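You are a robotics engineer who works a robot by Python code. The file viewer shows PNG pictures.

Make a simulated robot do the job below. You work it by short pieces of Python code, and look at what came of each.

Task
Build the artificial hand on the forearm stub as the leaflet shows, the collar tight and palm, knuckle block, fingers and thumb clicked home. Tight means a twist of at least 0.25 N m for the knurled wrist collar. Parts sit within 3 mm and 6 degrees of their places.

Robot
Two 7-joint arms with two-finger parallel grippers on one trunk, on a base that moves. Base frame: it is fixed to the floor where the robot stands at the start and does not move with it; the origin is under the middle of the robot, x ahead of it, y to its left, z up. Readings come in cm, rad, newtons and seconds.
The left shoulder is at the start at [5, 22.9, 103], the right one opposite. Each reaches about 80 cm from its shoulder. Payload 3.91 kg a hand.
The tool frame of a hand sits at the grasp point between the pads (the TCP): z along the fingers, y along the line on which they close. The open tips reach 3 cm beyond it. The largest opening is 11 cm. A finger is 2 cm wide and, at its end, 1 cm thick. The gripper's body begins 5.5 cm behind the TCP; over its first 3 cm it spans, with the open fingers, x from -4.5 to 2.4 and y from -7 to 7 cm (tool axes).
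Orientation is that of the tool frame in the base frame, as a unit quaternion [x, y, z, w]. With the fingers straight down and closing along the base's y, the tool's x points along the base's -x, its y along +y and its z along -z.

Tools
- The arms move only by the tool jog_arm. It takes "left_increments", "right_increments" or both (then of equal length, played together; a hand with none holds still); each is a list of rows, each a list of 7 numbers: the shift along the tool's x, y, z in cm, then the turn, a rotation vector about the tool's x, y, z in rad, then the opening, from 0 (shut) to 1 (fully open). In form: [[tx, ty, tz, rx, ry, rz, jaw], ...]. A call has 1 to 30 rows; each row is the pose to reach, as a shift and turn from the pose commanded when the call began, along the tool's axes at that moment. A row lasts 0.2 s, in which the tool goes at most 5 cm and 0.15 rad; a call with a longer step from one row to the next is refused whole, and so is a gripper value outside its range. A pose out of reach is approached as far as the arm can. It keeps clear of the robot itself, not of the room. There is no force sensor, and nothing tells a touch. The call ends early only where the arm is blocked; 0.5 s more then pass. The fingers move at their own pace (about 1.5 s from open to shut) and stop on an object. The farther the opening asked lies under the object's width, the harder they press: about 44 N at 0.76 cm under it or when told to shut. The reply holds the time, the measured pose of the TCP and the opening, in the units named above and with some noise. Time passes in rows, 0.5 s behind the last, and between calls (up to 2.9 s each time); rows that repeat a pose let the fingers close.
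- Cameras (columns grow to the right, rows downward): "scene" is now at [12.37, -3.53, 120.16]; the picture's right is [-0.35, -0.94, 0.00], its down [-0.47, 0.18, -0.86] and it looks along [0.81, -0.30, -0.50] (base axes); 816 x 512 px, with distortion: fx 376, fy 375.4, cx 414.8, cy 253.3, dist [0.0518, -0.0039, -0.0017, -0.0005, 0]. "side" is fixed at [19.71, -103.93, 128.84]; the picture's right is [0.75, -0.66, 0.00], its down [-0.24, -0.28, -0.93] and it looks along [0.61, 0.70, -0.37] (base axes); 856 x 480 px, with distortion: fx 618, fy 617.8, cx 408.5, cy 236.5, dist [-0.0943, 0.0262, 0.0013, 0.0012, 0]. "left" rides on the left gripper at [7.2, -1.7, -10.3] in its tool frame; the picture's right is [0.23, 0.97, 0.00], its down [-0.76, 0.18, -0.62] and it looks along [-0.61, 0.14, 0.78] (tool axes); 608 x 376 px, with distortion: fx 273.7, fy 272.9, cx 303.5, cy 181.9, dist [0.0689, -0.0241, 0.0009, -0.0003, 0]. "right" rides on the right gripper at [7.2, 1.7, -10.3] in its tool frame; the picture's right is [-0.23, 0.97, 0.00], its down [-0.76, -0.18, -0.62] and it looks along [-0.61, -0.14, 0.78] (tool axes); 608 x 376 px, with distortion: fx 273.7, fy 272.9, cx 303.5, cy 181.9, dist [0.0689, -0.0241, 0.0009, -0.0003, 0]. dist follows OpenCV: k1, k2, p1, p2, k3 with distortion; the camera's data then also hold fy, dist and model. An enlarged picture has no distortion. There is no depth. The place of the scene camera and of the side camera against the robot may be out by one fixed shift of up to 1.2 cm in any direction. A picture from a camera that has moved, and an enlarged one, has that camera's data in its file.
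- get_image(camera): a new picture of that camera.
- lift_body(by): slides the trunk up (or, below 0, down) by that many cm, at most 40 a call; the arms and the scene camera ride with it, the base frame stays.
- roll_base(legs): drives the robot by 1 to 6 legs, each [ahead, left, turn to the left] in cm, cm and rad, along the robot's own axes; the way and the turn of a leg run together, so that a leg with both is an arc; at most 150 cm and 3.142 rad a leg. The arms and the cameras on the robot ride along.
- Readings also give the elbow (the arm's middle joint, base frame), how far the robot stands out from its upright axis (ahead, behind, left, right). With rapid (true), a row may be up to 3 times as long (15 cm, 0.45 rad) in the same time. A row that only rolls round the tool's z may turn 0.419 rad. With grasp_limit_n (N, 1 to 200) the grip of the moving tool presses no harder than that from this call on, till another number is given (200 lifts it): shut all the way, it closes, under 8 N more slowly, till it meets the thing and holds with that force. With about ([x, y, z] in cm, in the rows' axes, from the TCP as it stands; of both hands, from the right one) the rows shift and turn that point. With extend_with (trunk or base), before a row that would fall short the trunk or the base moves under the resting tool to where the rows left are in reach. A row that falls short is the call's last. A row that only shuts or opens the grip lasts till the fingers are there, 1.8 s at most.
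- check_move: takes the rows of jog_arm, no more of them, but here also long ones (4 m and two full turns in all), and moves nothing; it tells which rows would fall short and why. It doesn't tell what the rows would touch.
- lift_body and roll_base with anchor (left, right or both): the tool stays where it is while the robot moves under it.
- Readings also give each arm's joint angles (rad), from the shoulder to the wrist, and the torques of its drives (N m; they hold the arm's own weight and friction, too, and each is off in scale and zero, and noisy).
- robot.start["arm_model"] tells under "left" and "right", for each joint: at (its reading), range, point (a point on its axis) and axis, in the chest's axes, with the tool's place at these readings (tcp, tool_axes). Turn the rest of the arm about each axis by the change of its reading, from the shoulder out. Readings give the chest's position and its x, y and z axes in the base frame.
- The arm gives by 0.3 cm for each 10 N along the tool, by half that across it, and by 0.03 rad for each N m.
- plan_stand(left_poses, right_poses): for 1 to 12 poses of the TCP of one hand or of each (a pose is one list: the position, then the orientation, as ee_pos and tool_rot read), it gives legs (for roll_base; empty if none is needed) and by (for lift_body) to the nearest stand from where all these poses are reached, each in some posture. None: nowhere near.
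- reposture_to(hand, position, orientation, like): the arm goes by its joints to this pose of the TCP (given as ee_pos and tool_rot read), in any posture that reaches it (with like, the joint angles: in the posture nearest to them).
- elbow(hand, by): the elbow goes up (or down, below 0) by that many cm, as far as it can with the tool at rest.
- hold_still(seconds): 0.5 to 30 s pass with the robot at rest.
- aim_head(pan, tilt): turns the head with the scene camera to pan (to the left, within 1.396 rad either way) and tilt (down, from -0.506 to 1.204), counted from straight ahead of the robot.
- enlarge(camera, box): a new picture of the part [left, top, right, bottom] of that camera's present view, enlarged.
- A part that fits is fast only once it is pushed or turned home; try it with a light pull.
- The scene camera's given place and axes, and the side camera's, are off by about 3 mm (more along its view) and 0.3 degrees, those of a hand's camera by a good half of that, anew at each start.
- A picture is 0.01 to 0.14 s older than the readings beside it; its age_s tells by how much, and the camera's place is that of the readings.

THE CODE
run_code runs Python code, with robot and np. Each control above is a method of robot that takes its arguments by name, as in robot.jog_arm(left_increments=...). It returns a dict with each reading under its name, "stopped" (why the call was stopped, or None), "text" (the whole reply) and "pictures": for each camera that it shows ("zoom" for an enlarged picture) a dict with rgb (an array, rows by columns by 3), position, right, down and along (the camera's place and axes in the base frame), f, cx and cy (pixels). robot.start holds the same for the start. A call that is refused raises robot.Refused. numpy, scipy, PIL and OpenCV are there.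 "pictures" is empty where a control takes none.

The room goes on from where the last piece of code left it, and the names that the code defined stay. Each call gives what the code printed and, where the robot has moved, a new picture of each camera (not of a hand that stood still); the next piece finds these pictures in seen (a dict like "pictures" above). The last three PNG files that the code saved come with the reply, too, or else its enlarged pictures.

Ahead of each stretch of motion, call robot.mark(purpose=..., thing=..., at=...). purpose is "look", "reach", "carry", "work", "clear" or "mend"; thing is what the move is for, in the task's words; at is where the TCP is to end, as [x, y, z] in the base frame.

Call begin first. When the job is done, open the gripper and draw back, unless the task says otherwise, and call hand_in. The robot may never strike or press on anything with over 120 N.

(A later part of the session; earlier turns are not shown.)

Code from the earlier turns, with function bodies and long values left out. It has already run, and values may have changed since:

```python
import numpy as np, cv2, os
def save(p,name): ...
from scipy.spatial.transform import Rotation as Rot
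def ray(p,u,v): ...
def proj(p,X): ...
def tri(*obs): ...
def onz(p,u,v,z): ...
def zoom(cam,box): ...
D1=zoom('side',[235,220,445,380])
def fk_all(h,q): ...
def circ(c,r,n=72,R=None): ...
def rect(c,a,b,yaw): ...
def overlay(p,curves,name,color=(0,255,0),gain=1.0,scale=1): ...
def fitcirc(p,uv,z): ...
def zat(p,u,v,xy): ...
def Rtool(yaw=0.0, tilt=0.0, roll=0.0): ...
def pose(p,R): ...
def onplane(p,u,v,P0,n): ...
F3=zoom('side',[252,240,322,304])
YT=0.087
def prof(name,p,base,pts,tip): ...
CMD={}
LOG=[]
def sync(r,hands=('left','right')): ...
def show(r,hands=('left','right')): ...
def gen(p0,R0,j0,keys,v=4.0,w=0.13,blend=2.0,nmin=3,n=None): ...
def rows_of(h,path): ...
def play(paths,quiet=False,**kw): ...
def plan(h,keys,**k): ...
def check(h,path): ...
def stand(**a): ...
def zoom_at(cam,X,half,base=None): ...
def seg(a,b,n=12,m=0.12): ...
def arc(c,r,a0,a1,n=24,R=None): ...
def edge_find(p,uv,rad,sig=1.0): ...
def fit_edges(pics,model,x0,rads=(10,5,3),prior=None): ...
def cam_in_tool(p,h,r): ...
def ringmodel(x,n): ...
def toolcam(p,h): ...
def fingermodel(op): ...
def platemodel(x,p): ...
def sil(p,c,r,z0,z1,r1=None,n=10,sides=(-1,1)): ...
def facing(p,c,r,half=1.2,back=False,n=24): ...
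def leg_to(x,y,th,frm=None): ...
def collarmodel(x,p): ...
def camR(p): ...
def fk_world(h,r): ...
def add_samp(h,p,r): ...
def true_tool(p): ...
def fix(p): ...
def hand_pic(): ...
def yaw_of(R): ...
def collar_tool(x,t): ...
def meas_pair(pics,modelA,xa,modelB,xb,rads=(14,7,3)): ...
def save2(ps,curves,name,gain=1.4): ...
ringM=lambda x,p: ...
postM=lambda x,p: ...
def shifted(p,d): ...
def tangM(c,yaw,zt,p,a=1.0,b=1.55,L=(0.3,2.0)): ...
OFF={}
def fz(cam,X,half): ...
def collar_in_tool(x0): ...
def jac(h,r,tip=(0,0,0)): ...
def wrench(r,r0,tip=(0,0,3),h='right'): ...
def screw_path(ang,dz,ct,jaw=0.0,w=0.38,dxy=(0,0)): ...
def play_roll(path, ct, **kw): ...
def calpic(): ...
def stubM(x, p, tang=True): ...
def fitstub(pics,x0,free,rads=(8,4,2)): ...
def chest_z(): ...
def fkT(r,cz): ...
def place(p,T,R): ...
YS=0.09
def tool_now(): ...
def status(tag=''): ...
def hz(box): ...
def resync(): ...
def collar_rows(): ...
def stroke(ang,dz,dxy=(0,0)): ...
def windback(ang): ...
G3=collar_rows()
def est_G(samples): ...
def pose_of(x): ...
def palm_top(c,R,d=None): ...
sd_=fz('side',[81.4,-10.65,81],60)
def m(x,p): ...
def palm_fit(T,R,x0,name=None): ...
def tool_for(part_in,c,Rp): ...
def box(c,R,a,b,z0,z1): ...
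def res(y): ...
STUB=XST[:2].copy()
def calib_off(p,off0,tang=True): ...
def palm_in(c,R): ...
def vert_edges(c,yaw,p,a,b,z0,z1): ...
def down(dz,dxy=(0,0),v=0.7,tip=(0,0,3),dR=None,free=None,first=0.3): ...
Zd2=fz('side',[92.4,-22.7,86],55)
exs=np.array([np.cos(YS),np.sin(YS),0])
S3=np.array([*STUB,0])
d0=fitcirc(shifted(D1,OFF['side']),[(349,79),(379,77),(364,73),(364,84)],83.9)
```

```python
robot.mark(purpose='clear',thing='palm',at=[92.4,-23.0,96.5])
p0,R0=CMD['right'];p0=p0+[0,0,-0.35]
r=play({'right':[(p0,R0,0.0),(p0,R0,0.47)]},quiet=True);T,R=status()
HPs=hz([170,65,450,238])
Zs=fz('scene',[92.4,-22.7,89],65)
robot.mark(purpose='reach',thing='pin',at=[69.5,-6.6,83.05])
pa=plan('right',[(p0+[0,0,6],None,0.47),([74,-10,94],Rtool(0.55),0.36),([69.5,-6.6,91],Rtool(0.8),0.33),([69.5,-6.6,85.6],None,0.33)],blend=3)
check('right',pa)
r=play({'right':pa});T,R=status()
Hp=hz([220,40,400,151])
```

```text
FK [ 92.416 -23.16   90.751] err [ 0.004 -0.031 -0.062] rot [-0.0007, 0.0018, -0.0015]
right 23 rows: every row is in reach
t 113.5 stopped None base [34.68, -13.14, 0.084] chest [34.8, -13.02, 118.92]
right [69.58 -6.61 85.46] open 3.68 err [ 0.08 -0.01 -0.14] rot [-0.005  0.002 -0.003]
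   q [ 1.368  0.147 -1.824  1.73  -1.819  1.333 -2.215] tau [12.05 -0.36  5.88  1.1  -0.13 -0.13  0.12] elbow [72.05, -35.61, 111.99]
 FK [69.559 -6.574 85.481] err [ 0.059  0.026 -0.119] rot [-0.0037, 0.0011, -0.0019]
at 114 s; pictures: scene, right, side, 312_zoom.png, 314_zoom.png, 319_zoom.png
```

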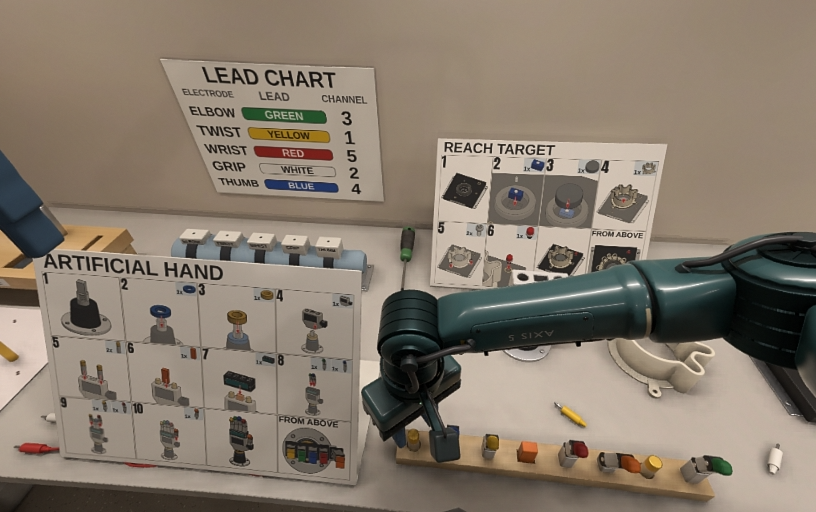

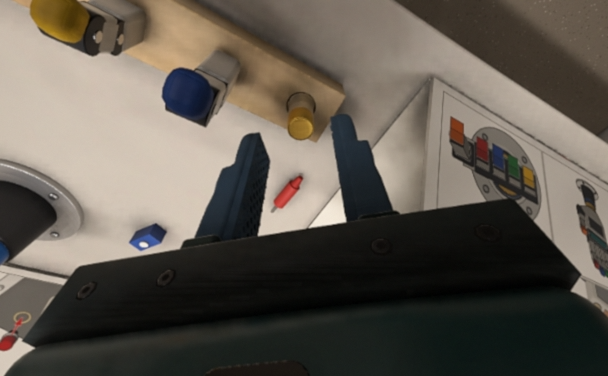

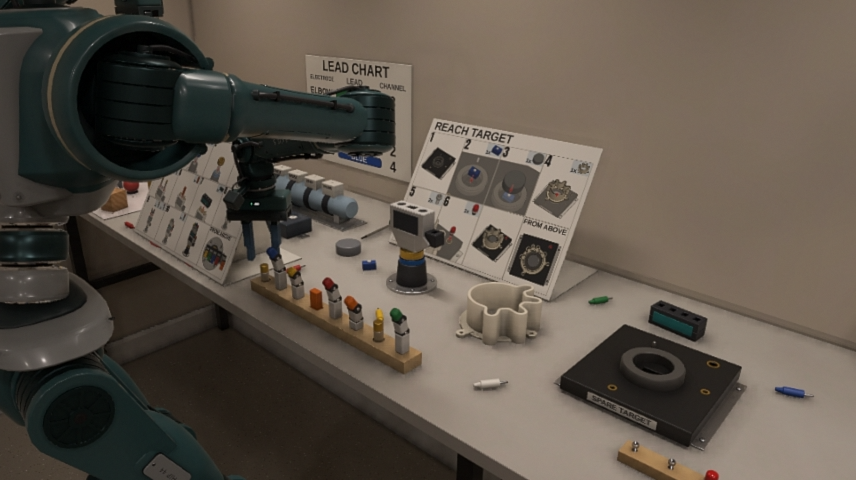

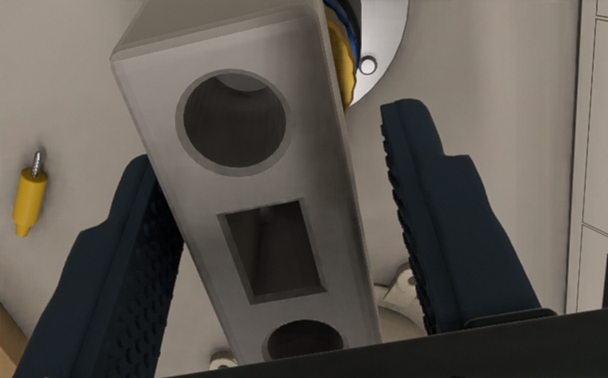

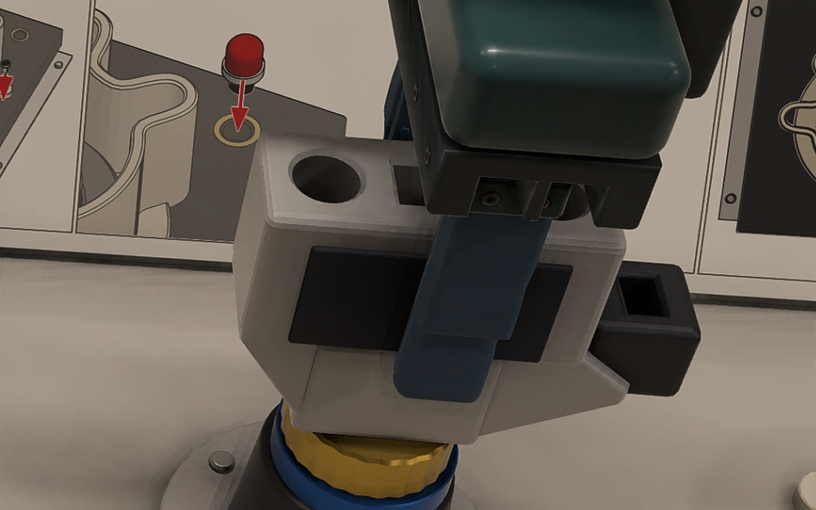

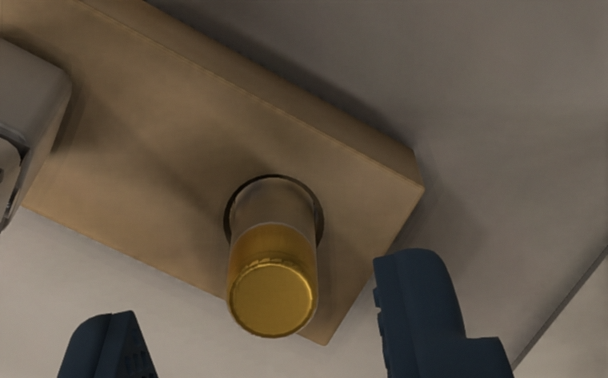

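```python
for zt in (91.7,91.85,92.0):
    P=np.array([onz(HPs,u,v,zt) for u,v in [(216,214),(302,198),(327,291),(250,304)]]);c=fitcirc(HPs,[(175,120),(294,122),(230,68),(240,177),(191,86),(279,161)],zt)
    print(zt,P.mean(0),[float(np.linalg.norm(P[i]-P[i-1]).round(2)) for i in range(4)],c,np.linalg.norm(c[0]-P.mean(0)))
Zd=fz('side',[92.4,-22.7,90],50)
for z in (81.2,81.4): print(fitcirc(Hp,[(227,297),(319,297),(272,338),(240,326),(305,327)],z),fitcirc(Hp,[(222,215),(325,217),(273,174),(238,185),(310,187)],z-3.15))
print(onz(shifted(F3,OFF['side']),258,186,81.3))
```

```text
91.7 [ 92.414 -22.926  91.7  ] [2.35, 1.63, 2.34, 1.64] (array([ 92.237, -20.116,  91.7  ]), np.float64(0.9881558482899735), np.float64(0.019662269592797044)) 2.8153885529541727
91.85 [ 92.438 -22.809  91.85 ] [2.31, 1.61, 2.3, 1.62] (array([ 92.263, -20.045,  91.85 ]), np.float64(0.9720677055059503), np.float64(0.019342148623779254)) 2.7695512762754384
92.0 [ 92.462 -22.692  92.   ] [2.27, 1.58, 2.26, 1.59] (array([ 92.29 , -19.974,  92.   ]), np.float64(0.9559795627221032), np.float64(0.01902202765245231)) 2.7237139995928192
(array([69.449, -6.519, 81.2  ]), np.float64(0.7900252204131749), np.float64(0.006333575676299108)) (array([69.482, -6.525, 78.05 ]), np.float64(1.0341868077372787), np.float64(0.01730054949950377))
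(array([69.36 , -6.572, 81.4  ]), np.float64(0.7790949251859184), np.float64(0.006245948285694691)) (array([69.409, -6.569, 78.25 ]), np.float64(1.02243848828967), np.float64(0.017104015959291896))
[69.537 -6.688 81.3  ]
at 114 s; pictures: 322_zoom.png
```

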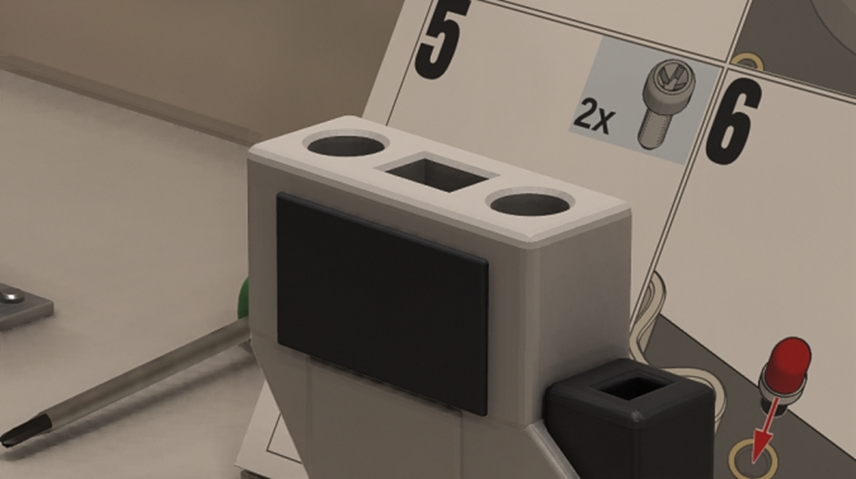

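```python
ZP=91.8
for u,v in [(346,142),(436,172),(531,201)]: print(onplane(Zd,u,v,S3,exs))
PC=np.array([92.45,-22.81,ZP]);YP=0.082
eyp=np.array([-np.sin(YP),np.cos(YP),0]);exp_=np.array([np.cos(YP),np.sin(YP),0])
HL=PC+2.8*eyp;HR=PC-2.8*eyp
def grasp(g,Rg,jaw,v=1.6,**kw):
    T,R=tool_now();err=T-CMD['right'][0]
    pa=plan('right',[(np.array(g)-err*0.7,Rg,jaw)],v=v)
    r=play({'right':pa+[(pa[-1][0],pa[-1][1],jaw),(pa[-1][0],pa[-1][1],0.0)]},quiet=True,**kw);T,R=status('grasp');print('   open',r['right_opening'],r['stopped']);return T,R
robot.mark(purpose='reach',thing='pin',at=[69.42,-6.54,83.1])
T,R=grasp([69.42,-6.54,83.08],Rtool(0.8),0.3,grasp_limit_n=25)
Hq=hz([240,85,360,159])
```

```text
[ 92.214 -20.126  91.824]
[ 92.46  -22.847  91.771]
[ 92.711 -25.632  91.776]
grasp FK [69.463 -6.607 83.166] err [ 0.085 -0.048  0.002] rot [-0.0054, -0.0, -0.0019]
   open 1.46 None
at 116 s; pictures: scene, right, side, 327_zoom.png
```

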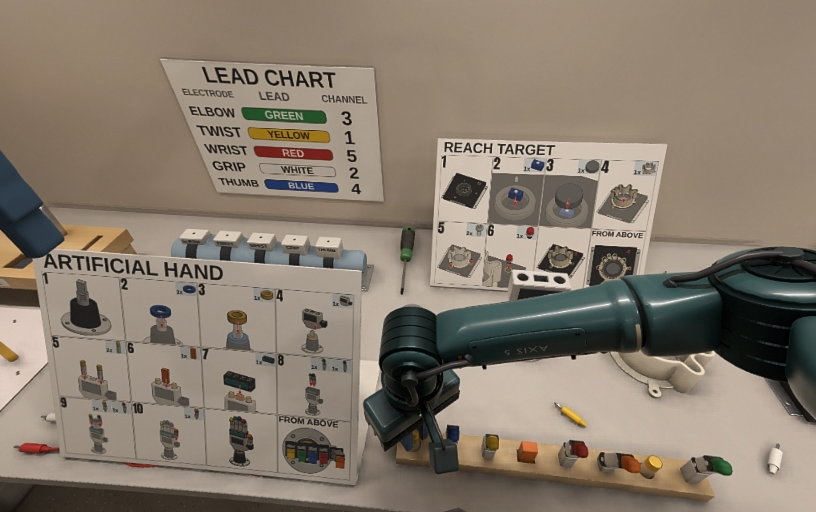

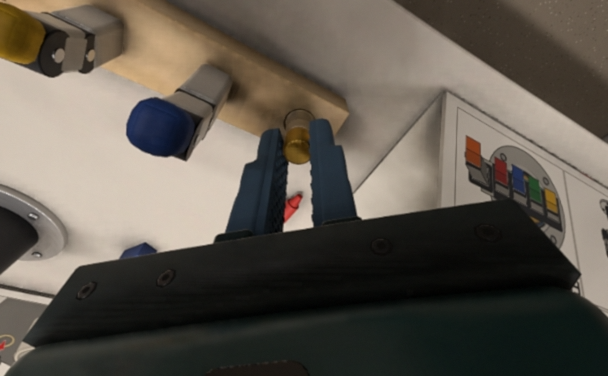

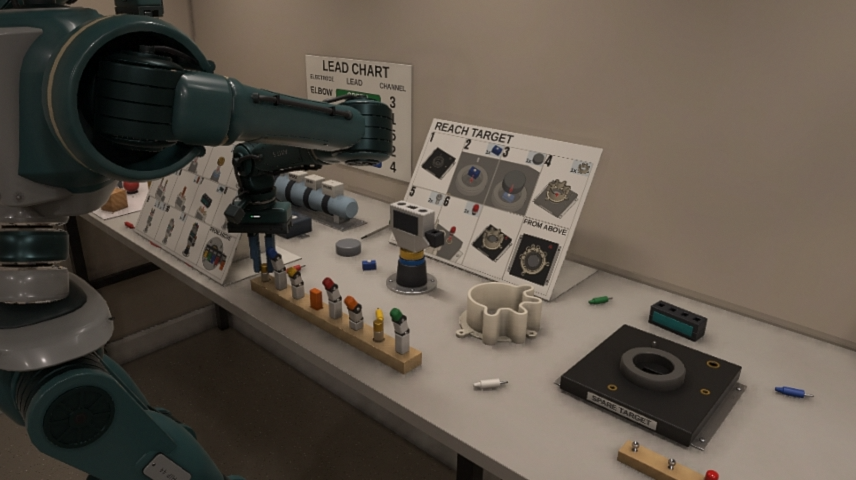

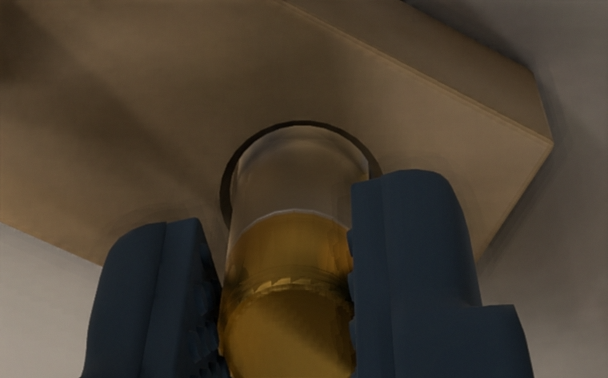

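```python
robot.mark(purpose='carry',thing='pin',at=[float(HL[0]),float(HL[1]),95.3])
p0,R0=CMD['right']
Th=np.array([HL[0],HL[1],99.2])
pa=plan('right',[(p0+[0,0,8],None,0),([86,-15.5,102.5],Rtool(0.35),0),(Th+[0,0,3],Rtool(0.3),0),(Th,None,0)],blend=2.5)
check('right',pa)
r=play({'right':pa});T,R=status();FREE=LOG[-1]
def look(X,hs=42,hd=48,box=(220,50,400,161)):
    return fz('scene',X,hs),fz('side',X,hd),hz(list(box))
Zs,Zd,Zh=look(HL+[0,0,1.5])
def pin_lines(c,p,z0,z1): return sil(p,c,0.76,z0,z1)
save2([Zs,Zd],[[circ(HL,0.98)]+pin_lines(T,p,92.4,95.5) for p in (Zs,Zd)],'o1.png')
overlay(Zh,[circ(HL,0.98),circ(T-[0,0,1.85],0.76),circ(T-[0,0,6.6],0.76)],'o2.png',gain=1.4)
```

```text
right 13 rows: every row is in reach
t 119.0 stopped None base [34.69, -13.14, 0.084] chest [34.79, -13.02, 118.92]
right [ 92.26 -20.15  99.23] open 1.46 err [ 0.039 -0.131  0.03 ] rot [-0.002 -0.002 -0.007]
   q [ 1.581  0.375 -1.611  1.194 -1.552  1.541 -2.532] tau [15.51 -0.39  5.57 -1.05 -0.03 -0.07  0.03] elbow [72.2, -42.18, 119.36]
 FK [ 92.232 -20.081  99.206] err [ 0.012 -0.062  0.006] rot [-0.0027, -0.0023, -0.0051]
at 119 s; pictures: scene, right, side, o1.png, o2.png
```

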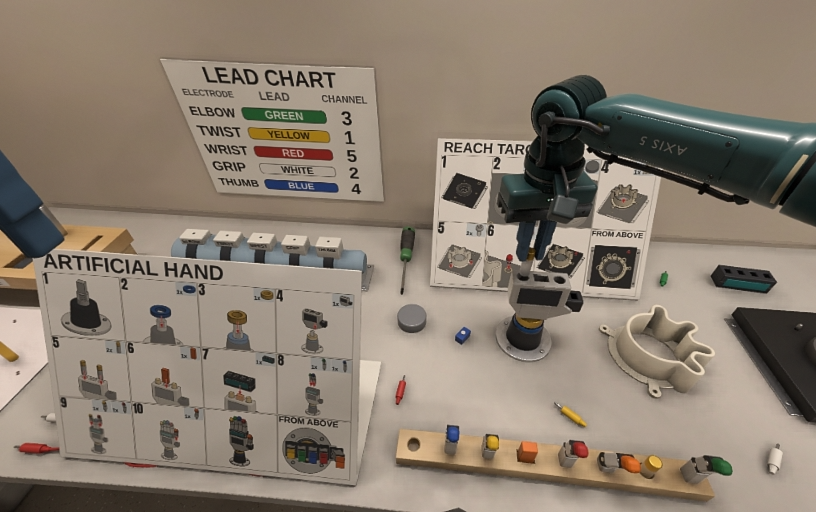

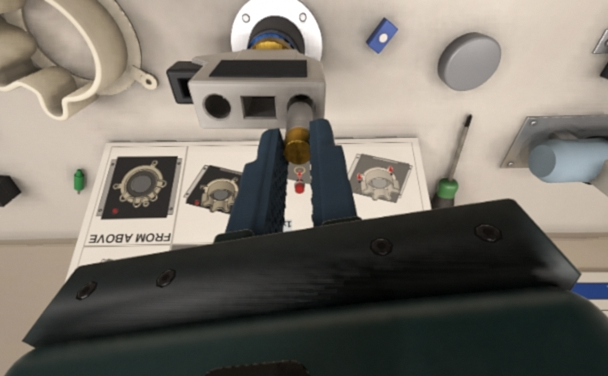

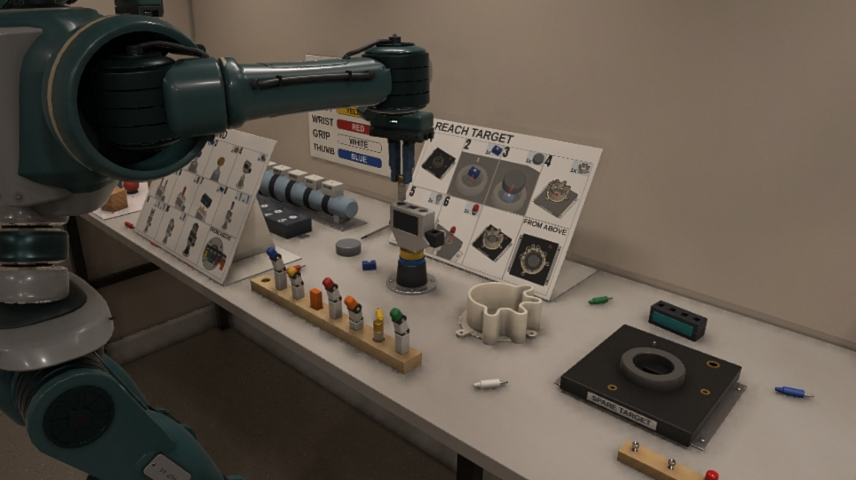

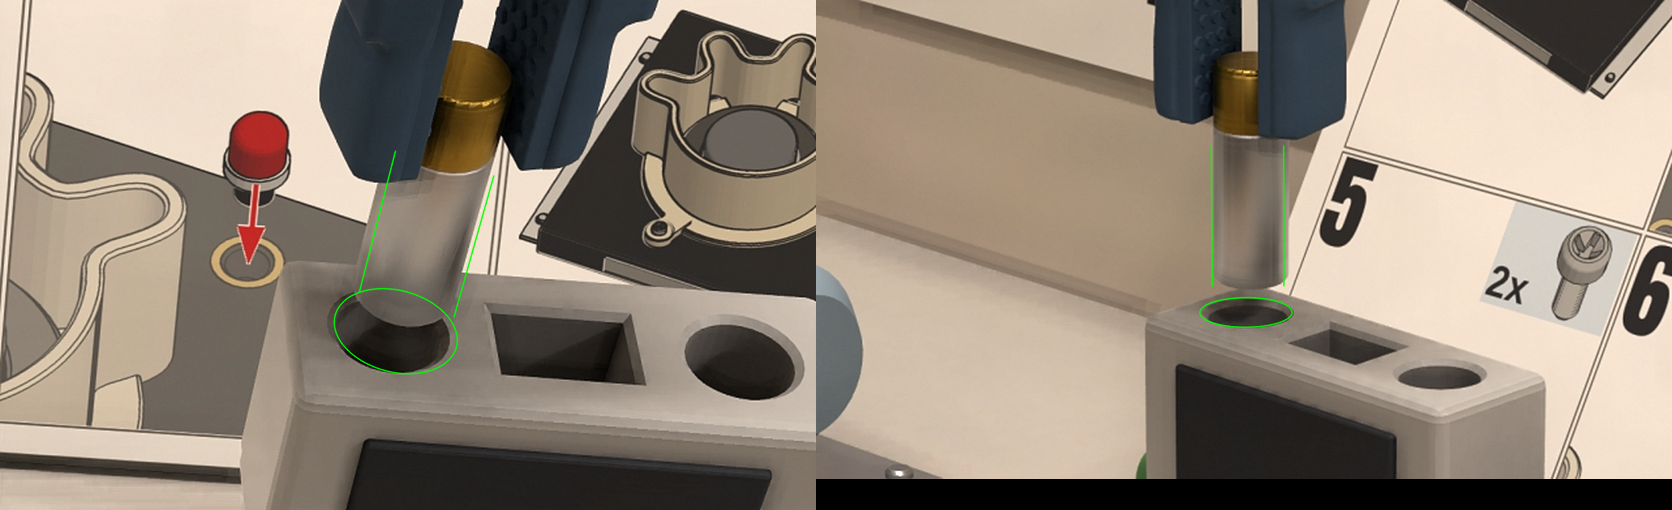

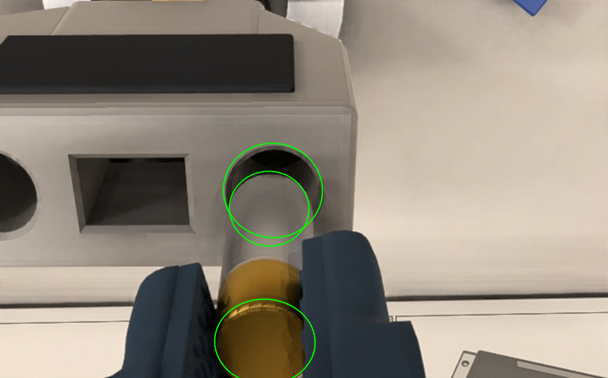

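```python
T,R,F=down(1.4,(-0.05,0.06),v=0.7,tip=(0,0,6.6))
if F[2]<5:
    T,R,F=down(2.65,v=0.9,tip=(0,0,6.6))
Zd=fz('side',HL+[0,0,1.0],48)
```

```text
down 1.40 FK [ 92.211 -20.005  97.806] err [ 0.04  -0.045  0.006] rot [-0.0038, -0.003, -0.0064]
    F [-0.08   0.151 -0.625] M [-0.044  0.044  0.054] open 1.46 None
down 2.65 FK [ 92.197 -19.956  95.158] err [0.026 0.004 0.008] rot [-0.0049, -0.0026, -0.0058]
    F [-0.044 -0.906  0.523] M [-0.021  0.04   0.034] open 1.46 None
at 122 s; pictures: scene, right, side, 344_zoom.png
```

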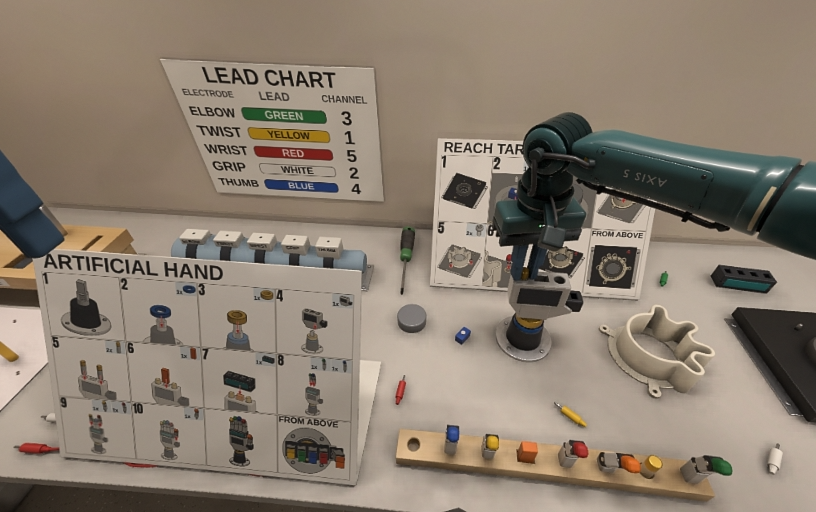

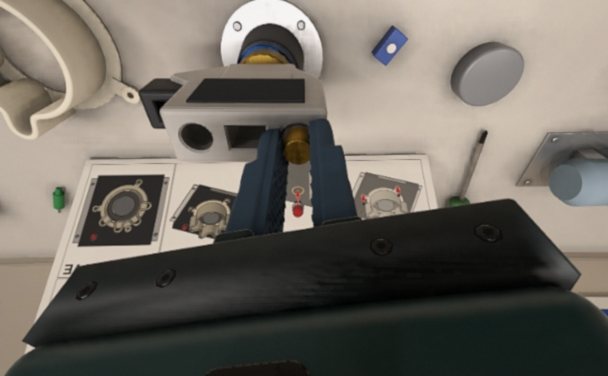

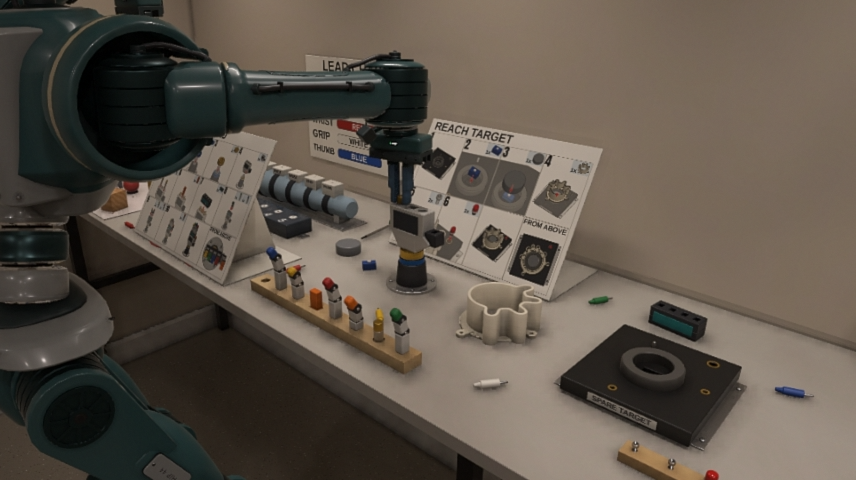

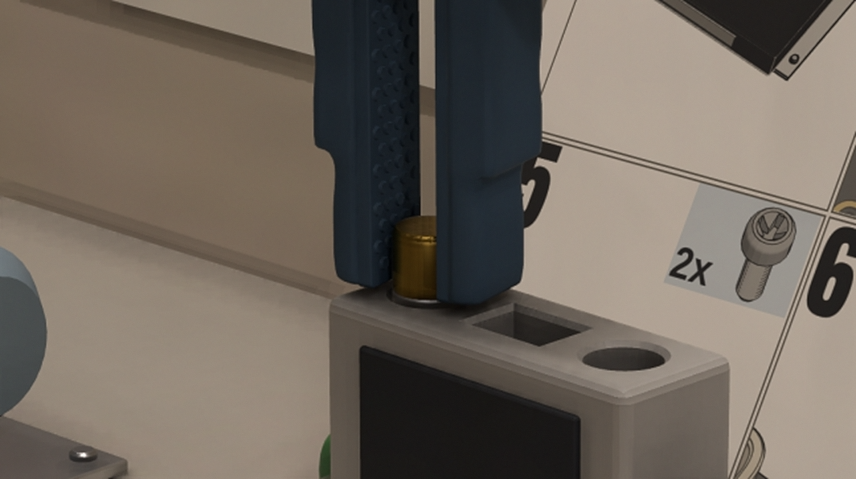

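```python
T,R,F=down(0.22,v=0.4,tip=(0,0,6.6))
robot.mark(purpose='clear',thing='pin',at=[float(HL[0]),float(HL[1]),99])
p0,R0=CMD['right']
r=play({'right':[(p0,R0,0.3)]},quiet=True)
robot.mark(purpose='reach',thing='pin',at=[72.25,-37.7,83.1])
RY=Rtool(YT-np.pi/2)
pa=plan('right',[(p0+[0,0,4.5],None,0.3),([76,-35,96],Rtool(-1.1),0.32),([72.25,-37.7,91.5],RY,0.32),([72.25,-37.7,85.6],None,0.32)],blend=3)
check('right',pa)
r=play({'right':pa});T,R=status()
Hp=hz([220,60,400,171])
Zd=fz('side',HL+[0,0,1.0],48)
```

```text
down 0.22 FK [ 92.223 -19.893  95.077] err [0.053 0.066 0.147] rot [-0.0048, -0.0037, -0.0056]
    F [ 0.126 -1.622  2.174] M [0.044 0.042 0.081] open 1.46 None
right 19 rows: every row is in reach
t 127.5 stopped None base [34.68, -13.14, 0.084] chest [34.85, -13.12, 119.5]
right [ 72.24 -37.52  85.57] open 3.46 err [-0.01  0.18 -0.03] rot [-0.003 -0.    -0.001]
   q [ 1.276  1.152 -1.763  2.094 -1.922  1.243 -0.557] tau [ 8.63  2.53  5.14  1.83 -0.05 -0.05  0.05] elbow [57.67, -61.82, 114.87]
 FK [ 72.245 -37.547  85.552] err [-0.005  0.153 -0.048] rot [-0.0036, 0.0002, -0.0015]
at 127 s; pictures: scene, right, side, 353_zoom.png, 355_zoom.png
```

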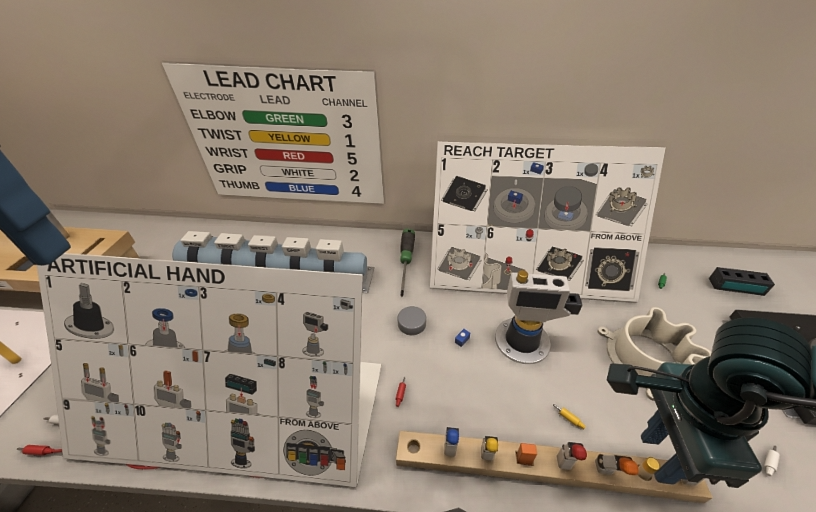

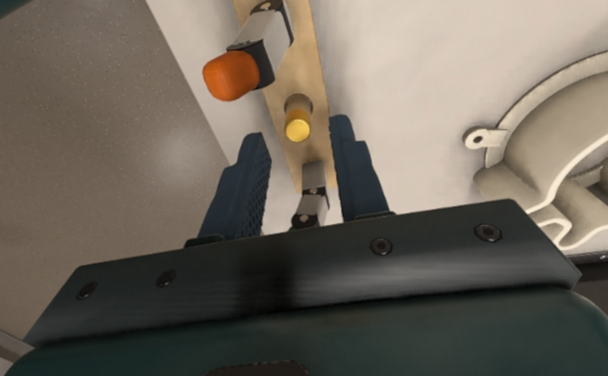

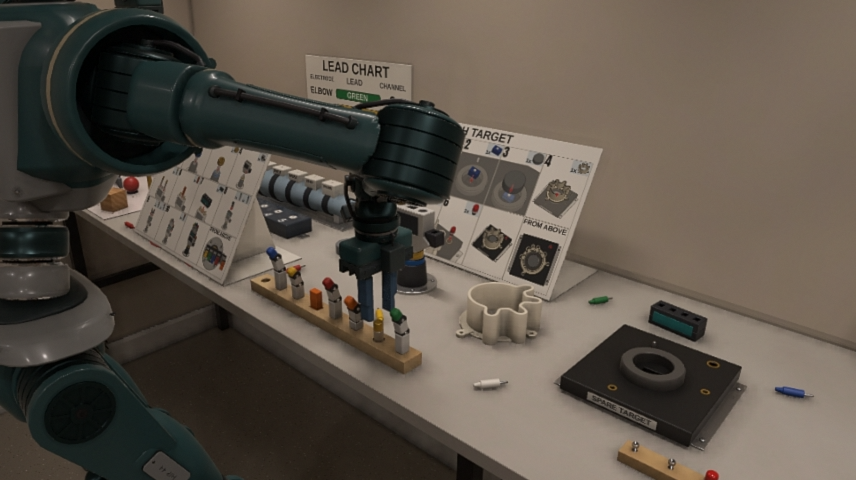

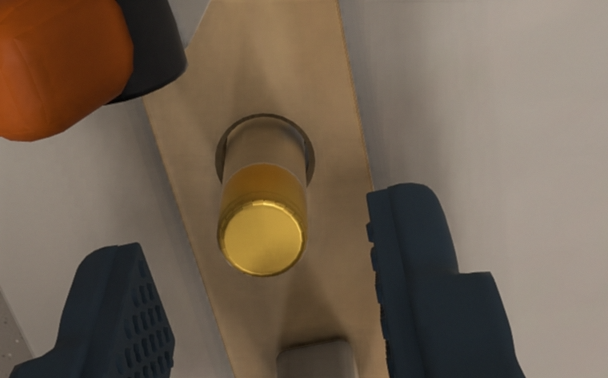

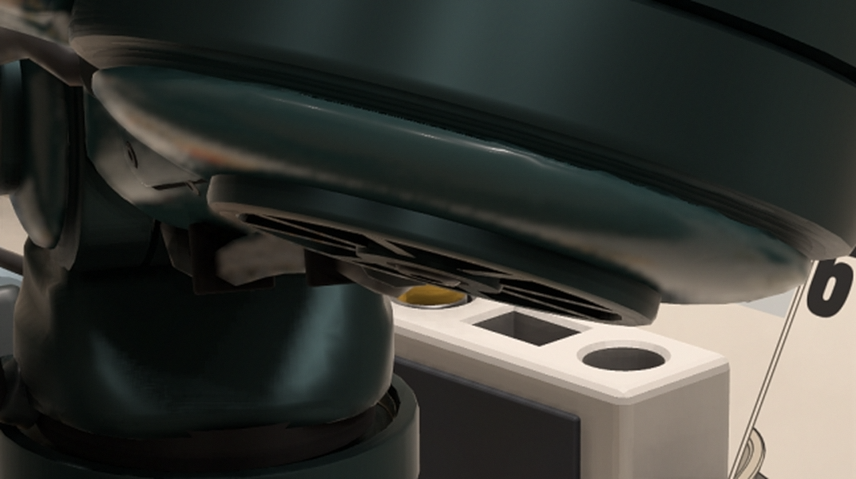

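```python
a=fitcirc(Hp,[(218,237),(307,237),(262,276),(231,265),(295,265)],81.3);b=fitcirc(Hp,[(215,155),(315,157),(265,113),(230,125),(301,126)],78.15);print(a,b)
robot.mark(purpose='reach',thing='pin',at=[float(a[0][0]),float(a[0][1]),83.15])
T,R=grasp([a[0][0],a[0][1],83.12],RY,0.3,grasp_limit_n=25)
pin_in=R.inv().apply(a[0]-T);print(pin_in);zg=T[2]
robot.mark(purpose='carry',thing='pin',at=[float(HR[0]),float(HR[1]),95.1])
p0,R0=CMD['right']
Th=np.array([HR[0],HR[1],99.1])-RY.apply([pin_in[0],0,0])+[0,0.0,0]
pa=plan('right',[(p0+[0,0,9],None,0),([86,-29,102.5],None,0),(Th+[0,0,3],None,0),(Th,None,0)],blend=2.5)
r=play({'right':pa});T,R=status();FREE=LOG[-1]
Zs,Zd,Zh=look(HR+[0,0,1.5])
c=T+R.apply([pin_in[0],0,6.6]);print(c-HR)
save2([Zs,Zd],[[circ(HR,0.98)]+pin_lines(c,p,92.4,95.5) for p in (Zs,Zd)],'o1.png')
overlay(Zh,[circ(HR,0.98),circ(T+R.apply([pin_in[0],0,1.85]),0.76),circ(c,0.76)],'o2.png',gain=1.4)
```

```text
(array([ 72.174, -37.609,  81.3  ]), np.float64(0.7675221996187354), np.float64(0.011160507932523545)) (array([ 72.175, -37.611,  78.15 ]), np.float64(0.9980164926805734), np.float64(0.013863320530998702))
grasp FK [ 72.071 -37.698  83.113] err [-0.107  0.018 -0.041] rot [-0.0034, 0.0023, -0.0011]
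   open 1.49 None
[0.086 0.115 1.812]
t 132.8 stopped None base [34.69, -13.14, 0.084] chest [34.89, -13.07, 119.95]
right [ 92.55 -25.65  99.27] open 1.49 err [-0.137  0.036  0.17 ] rot [-0.003 -0.    -0.001]
   q [ 1.531  0.508 -1.562  1.248 -1.602  1.553 -0.831] tau [14.99  0.54  6.1  -0.09 -0.09 -0.19  0.07] elbow [70.85, -46.35, 118.86]
 FK [ 92.652 -25.689  99.193] err [-0.034 -0.002  0.093] rot [-0.0035, 0.0011, -0.0007]
[-0.042 -0.025  0.792]
at 133 s; pictures: scene, right, side, o1.png, o2.png
```

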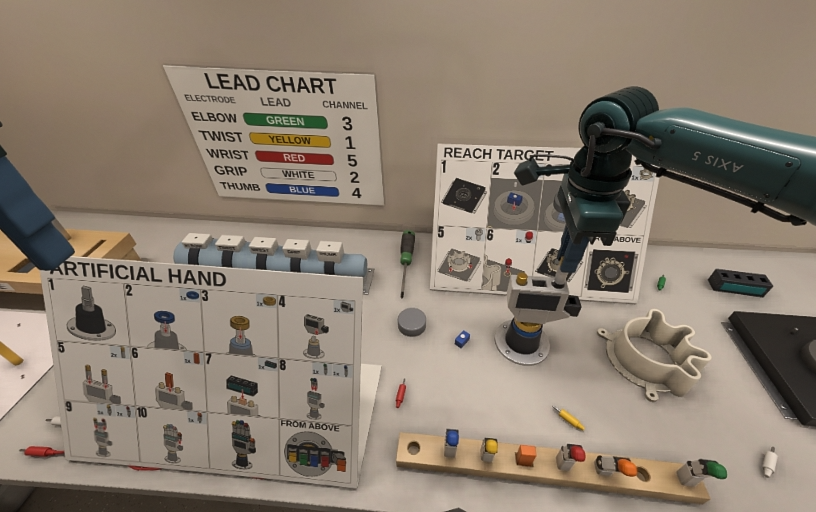

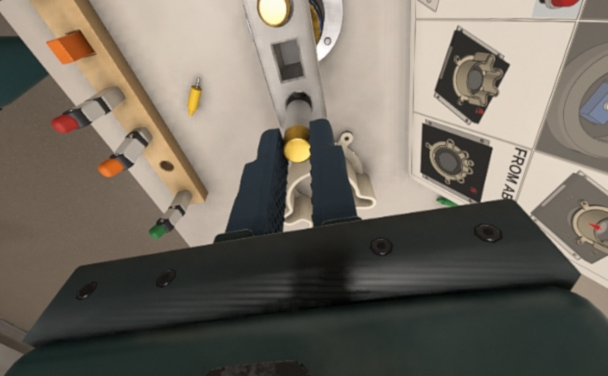

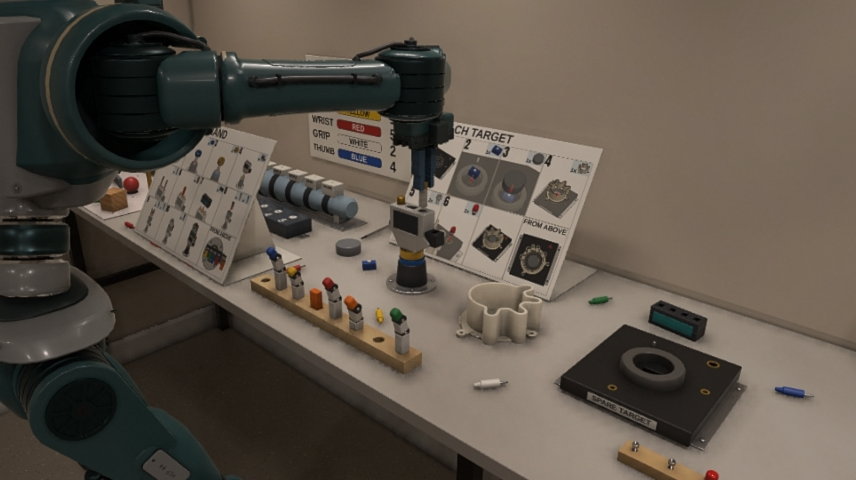

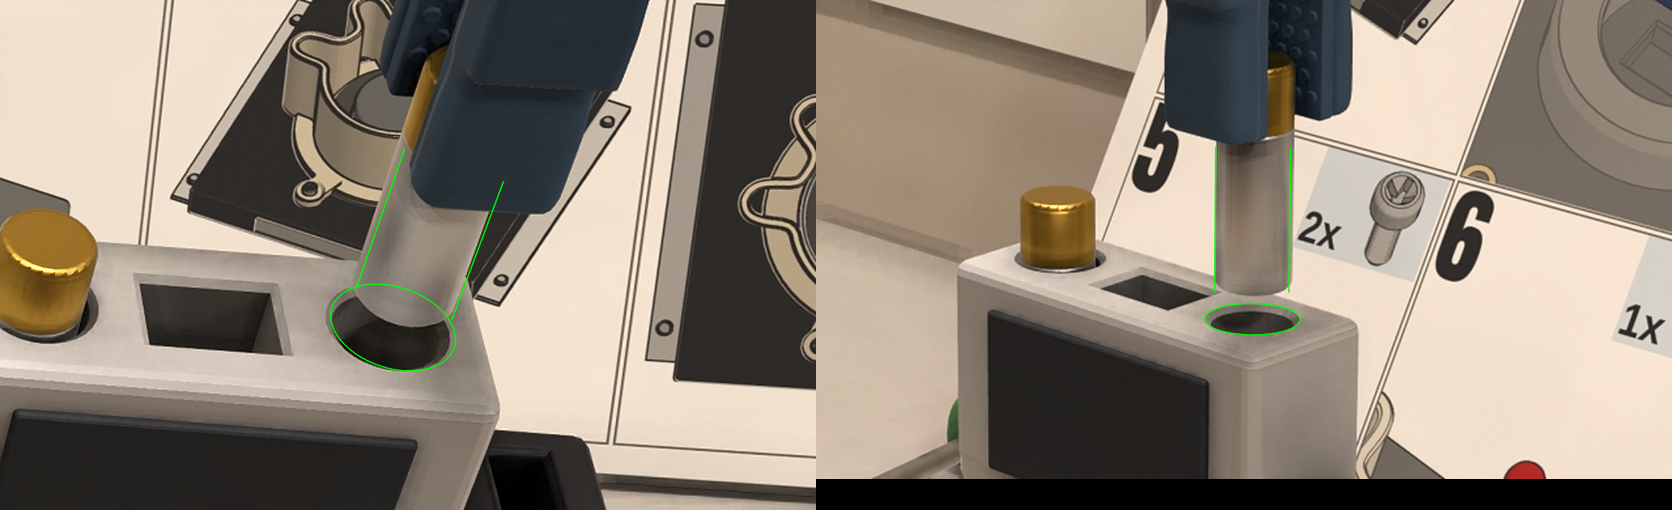

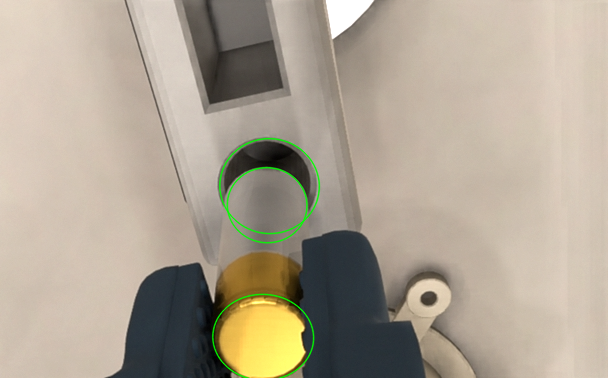

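```python
T,R,F=down(4.2,(0.03,0.02),v=0.9,tip=(0,0,6.6))
if T[2]<95.25:
    robot.mark(purpose='clear',thing='pin',at=[float(HR[0]),float(HR[1]),99])
    p0,R0=CMD['right']
    r=play({'right':[(p0,R0,0.3)]},quiet=True)
    robot.mark(purpose='reach',thing='orange key',at=[70.8,-22.1,83.15])
    pa=plan('right',[(p0+[0,0,4.5],None,0.3),([75,-22.6,96],None,0.3),([70.8,-22.1,91.5],RY,0.3),([70.8,-22.1,85.6],None,0.3)],blend=3)
    r=play({'right':pa});T,R=status()
    Hp=hz([220,60,400,171])
    Zs=fz('scene',PC+[0,0,1.0],42)
```

```text
down 4.20 FK [ 92.799 -25.692  95.023] err [ 0.082 -0.025  0.123] rot [-0.0049, 0.0019, -0.003]
    F [-1.243 -0.652  3.045] M [ 0.056  0.003 -0.004] open 1.49 None
t 137.6 stopped None base [34.68, -13.14, 0.084] chest [34.77, -12.99, 120.59]
right [ 70.98 -22.06  85.43] open 3.26 err [ 0.18  0.04 -0.17] rot [-0.004  0.001 -0.001]
   q [ 1.232  0.665 -1.742  2.019 -1.984  1.361 -0.147] tau [10.15  0.18  5.25  2.16 -0.13 -0.09  0.1 ] elbow [67.31, -50.82, 111.69]
 FK [ 70.875 -22.033  85.545] err [ 0.075  0.067 -0.055] rot [-0.0055, 0.0011, -0.0023]
at 138 s; pictures: scene, right, side, 375_zoom.png, 377_zoom.png
```

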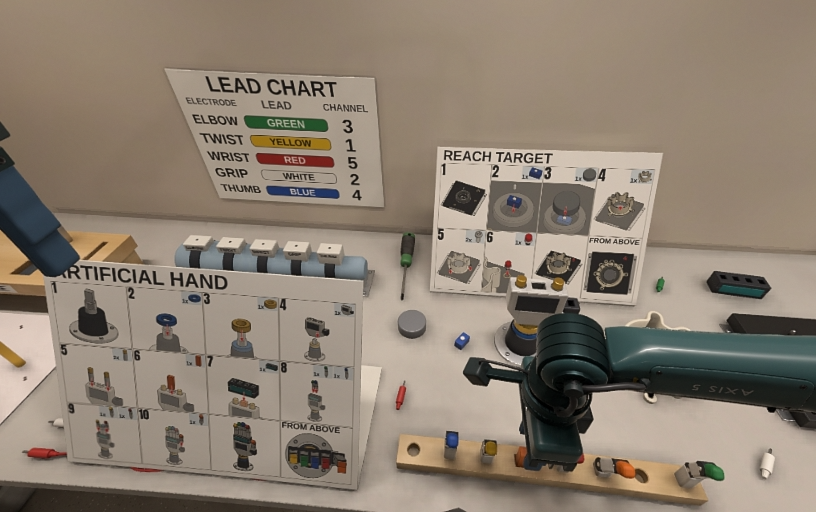

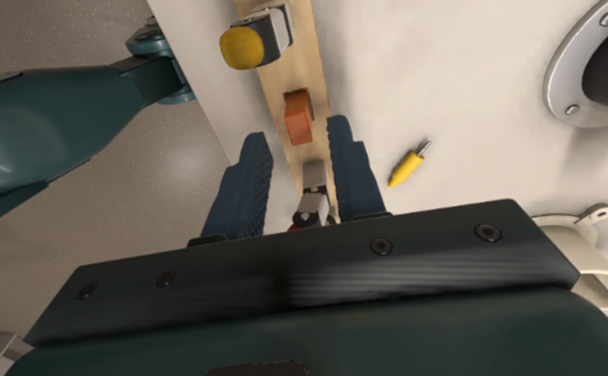

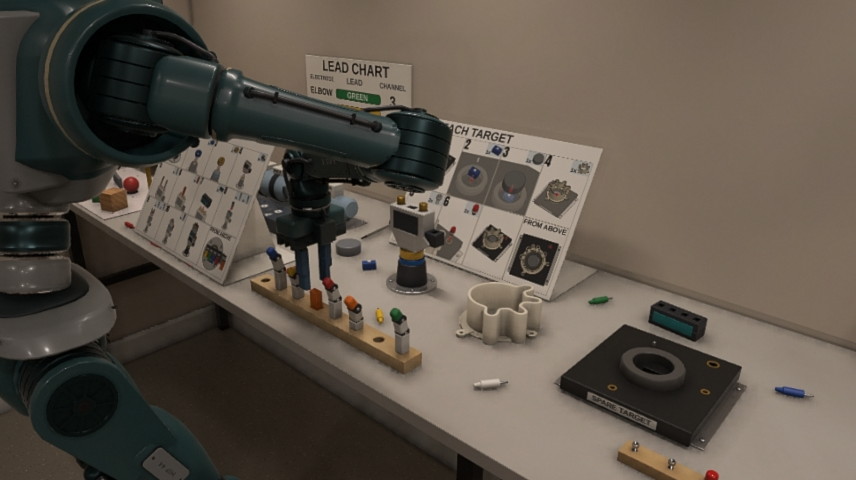

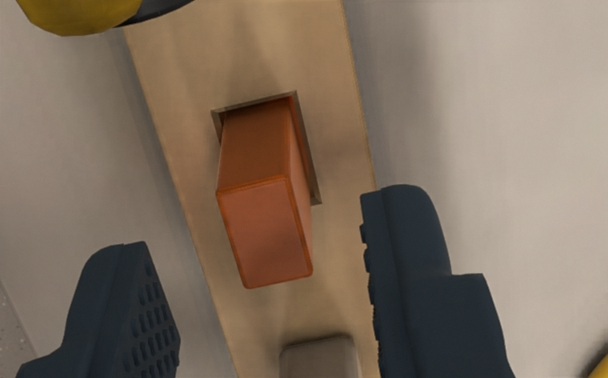

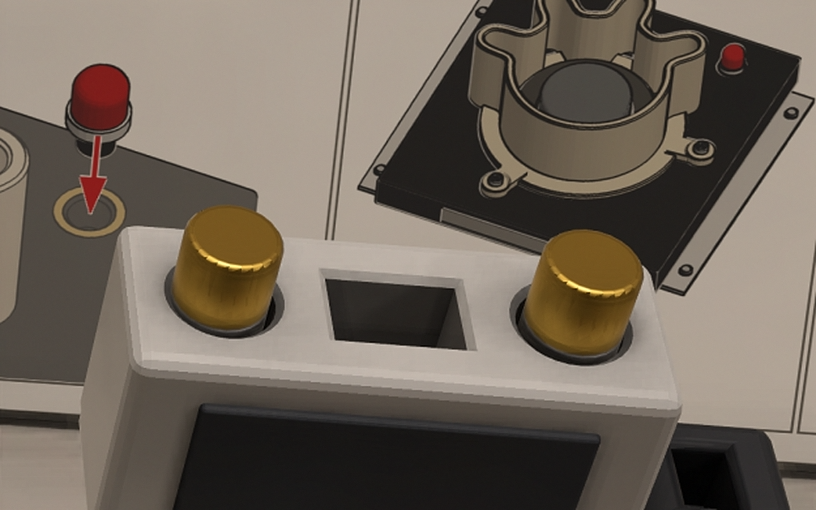

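```python
P=np.array([onz(Hp,u,v,81.28) for u,v in [(215,191),(290,175),(314,275),(244,290)]]);kc=P.mean(0)
print(kc,[float(np.linalg.norm(P[i]-P[i-1]).round(2)) for i in range(4)],np.arctan2(*(P[1]-P[0]+P[2]-P[3])[1::-1]),np.arctan2(*(P[0]-P[3]+P[1]-P[2])[1::-1])-np.pi/2)
robot.mark(purpose='reach',thing='orange key',at=[float(kc[0]),float(kc[1]),83.15])
RY2=Rot.from_rotvec([0.004,-0.001,0])*RY
T,R=grasp([kc[0],kc[1],83.12],RY2,0.27,grasp_limit_n=25)
key_in=R.inv().apply(kc-T);print(key_in);zg=T[2]
robot.mark(purpose='carry',thing='orange key',at=[float(PC[0]),float(PC[1]),95.1])
p0,R0=CMD['right']
Th=np.array([PC[0],PC[1],99.1])-RY.apply([key_in[0],0,0])
pa=plan('right',[(p0+[0,0,9],None,0),([85,-22.6,103],None,0),(Th+[0,0,3.6],None,0),(Th,None,0)],blend=2.5)
r=play({'right':pa});T,R=status();FREE=LOG[-1]
Zs,Zd,Zh=look(PC+[0,0,1.5])
c=T+R.apply([key_in[0],0,6.6]);print(c-PC)
kb=box(T+R.apply([key_in[0],0,0]),R,1.97,1.25,1.85,6.6);sl=[rect(PC,1.65,2.35,YP)]
save2([Zs,Zd],[sl+kb]*2,'o1.png')
overlay(Zh,sl+kb,'o2.png',gain=1.4)
```

```text
[ 70.868 -22.061  81.28 ] [1.96, 1.28, 1.94, 1.29] 0.0909135006448827 0.08279086205856778
grasp FK [ 70.789 -21.999  83.233] err [-0.027  0.109  0.075] rot [0.0023, -0.0025, -0.0013]
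   open 1.21 None
[-0.08   0.066  1.953]
t 142.6 stopped None base [34.68, -13.14, 0.084] chest [34.78, -12.97, 120.59]
right [ 92.52 -22.65  99.03] open 1.21 err [ 0.077  0.08  -0.07 ] rot [ 0.    -0.003 -0.001]
   q [ 1.489  0.443 -1.511  1.223 -1.648  1.562 -0.791] tau [15.51  0.55  5.71  0.19 -0.14 -0.16  0.08] elbow [71.21, -44.74, 118.38]
 FK [ 92.528 -22.799  99.112] err [ 0.085 -0.069  0.012] rot [0.0014, -0.0027, -0.003]
[ 0.109 -0.033  0.712]
at 143 s; pictures: scene, right, side, o1.png, o2.png
```

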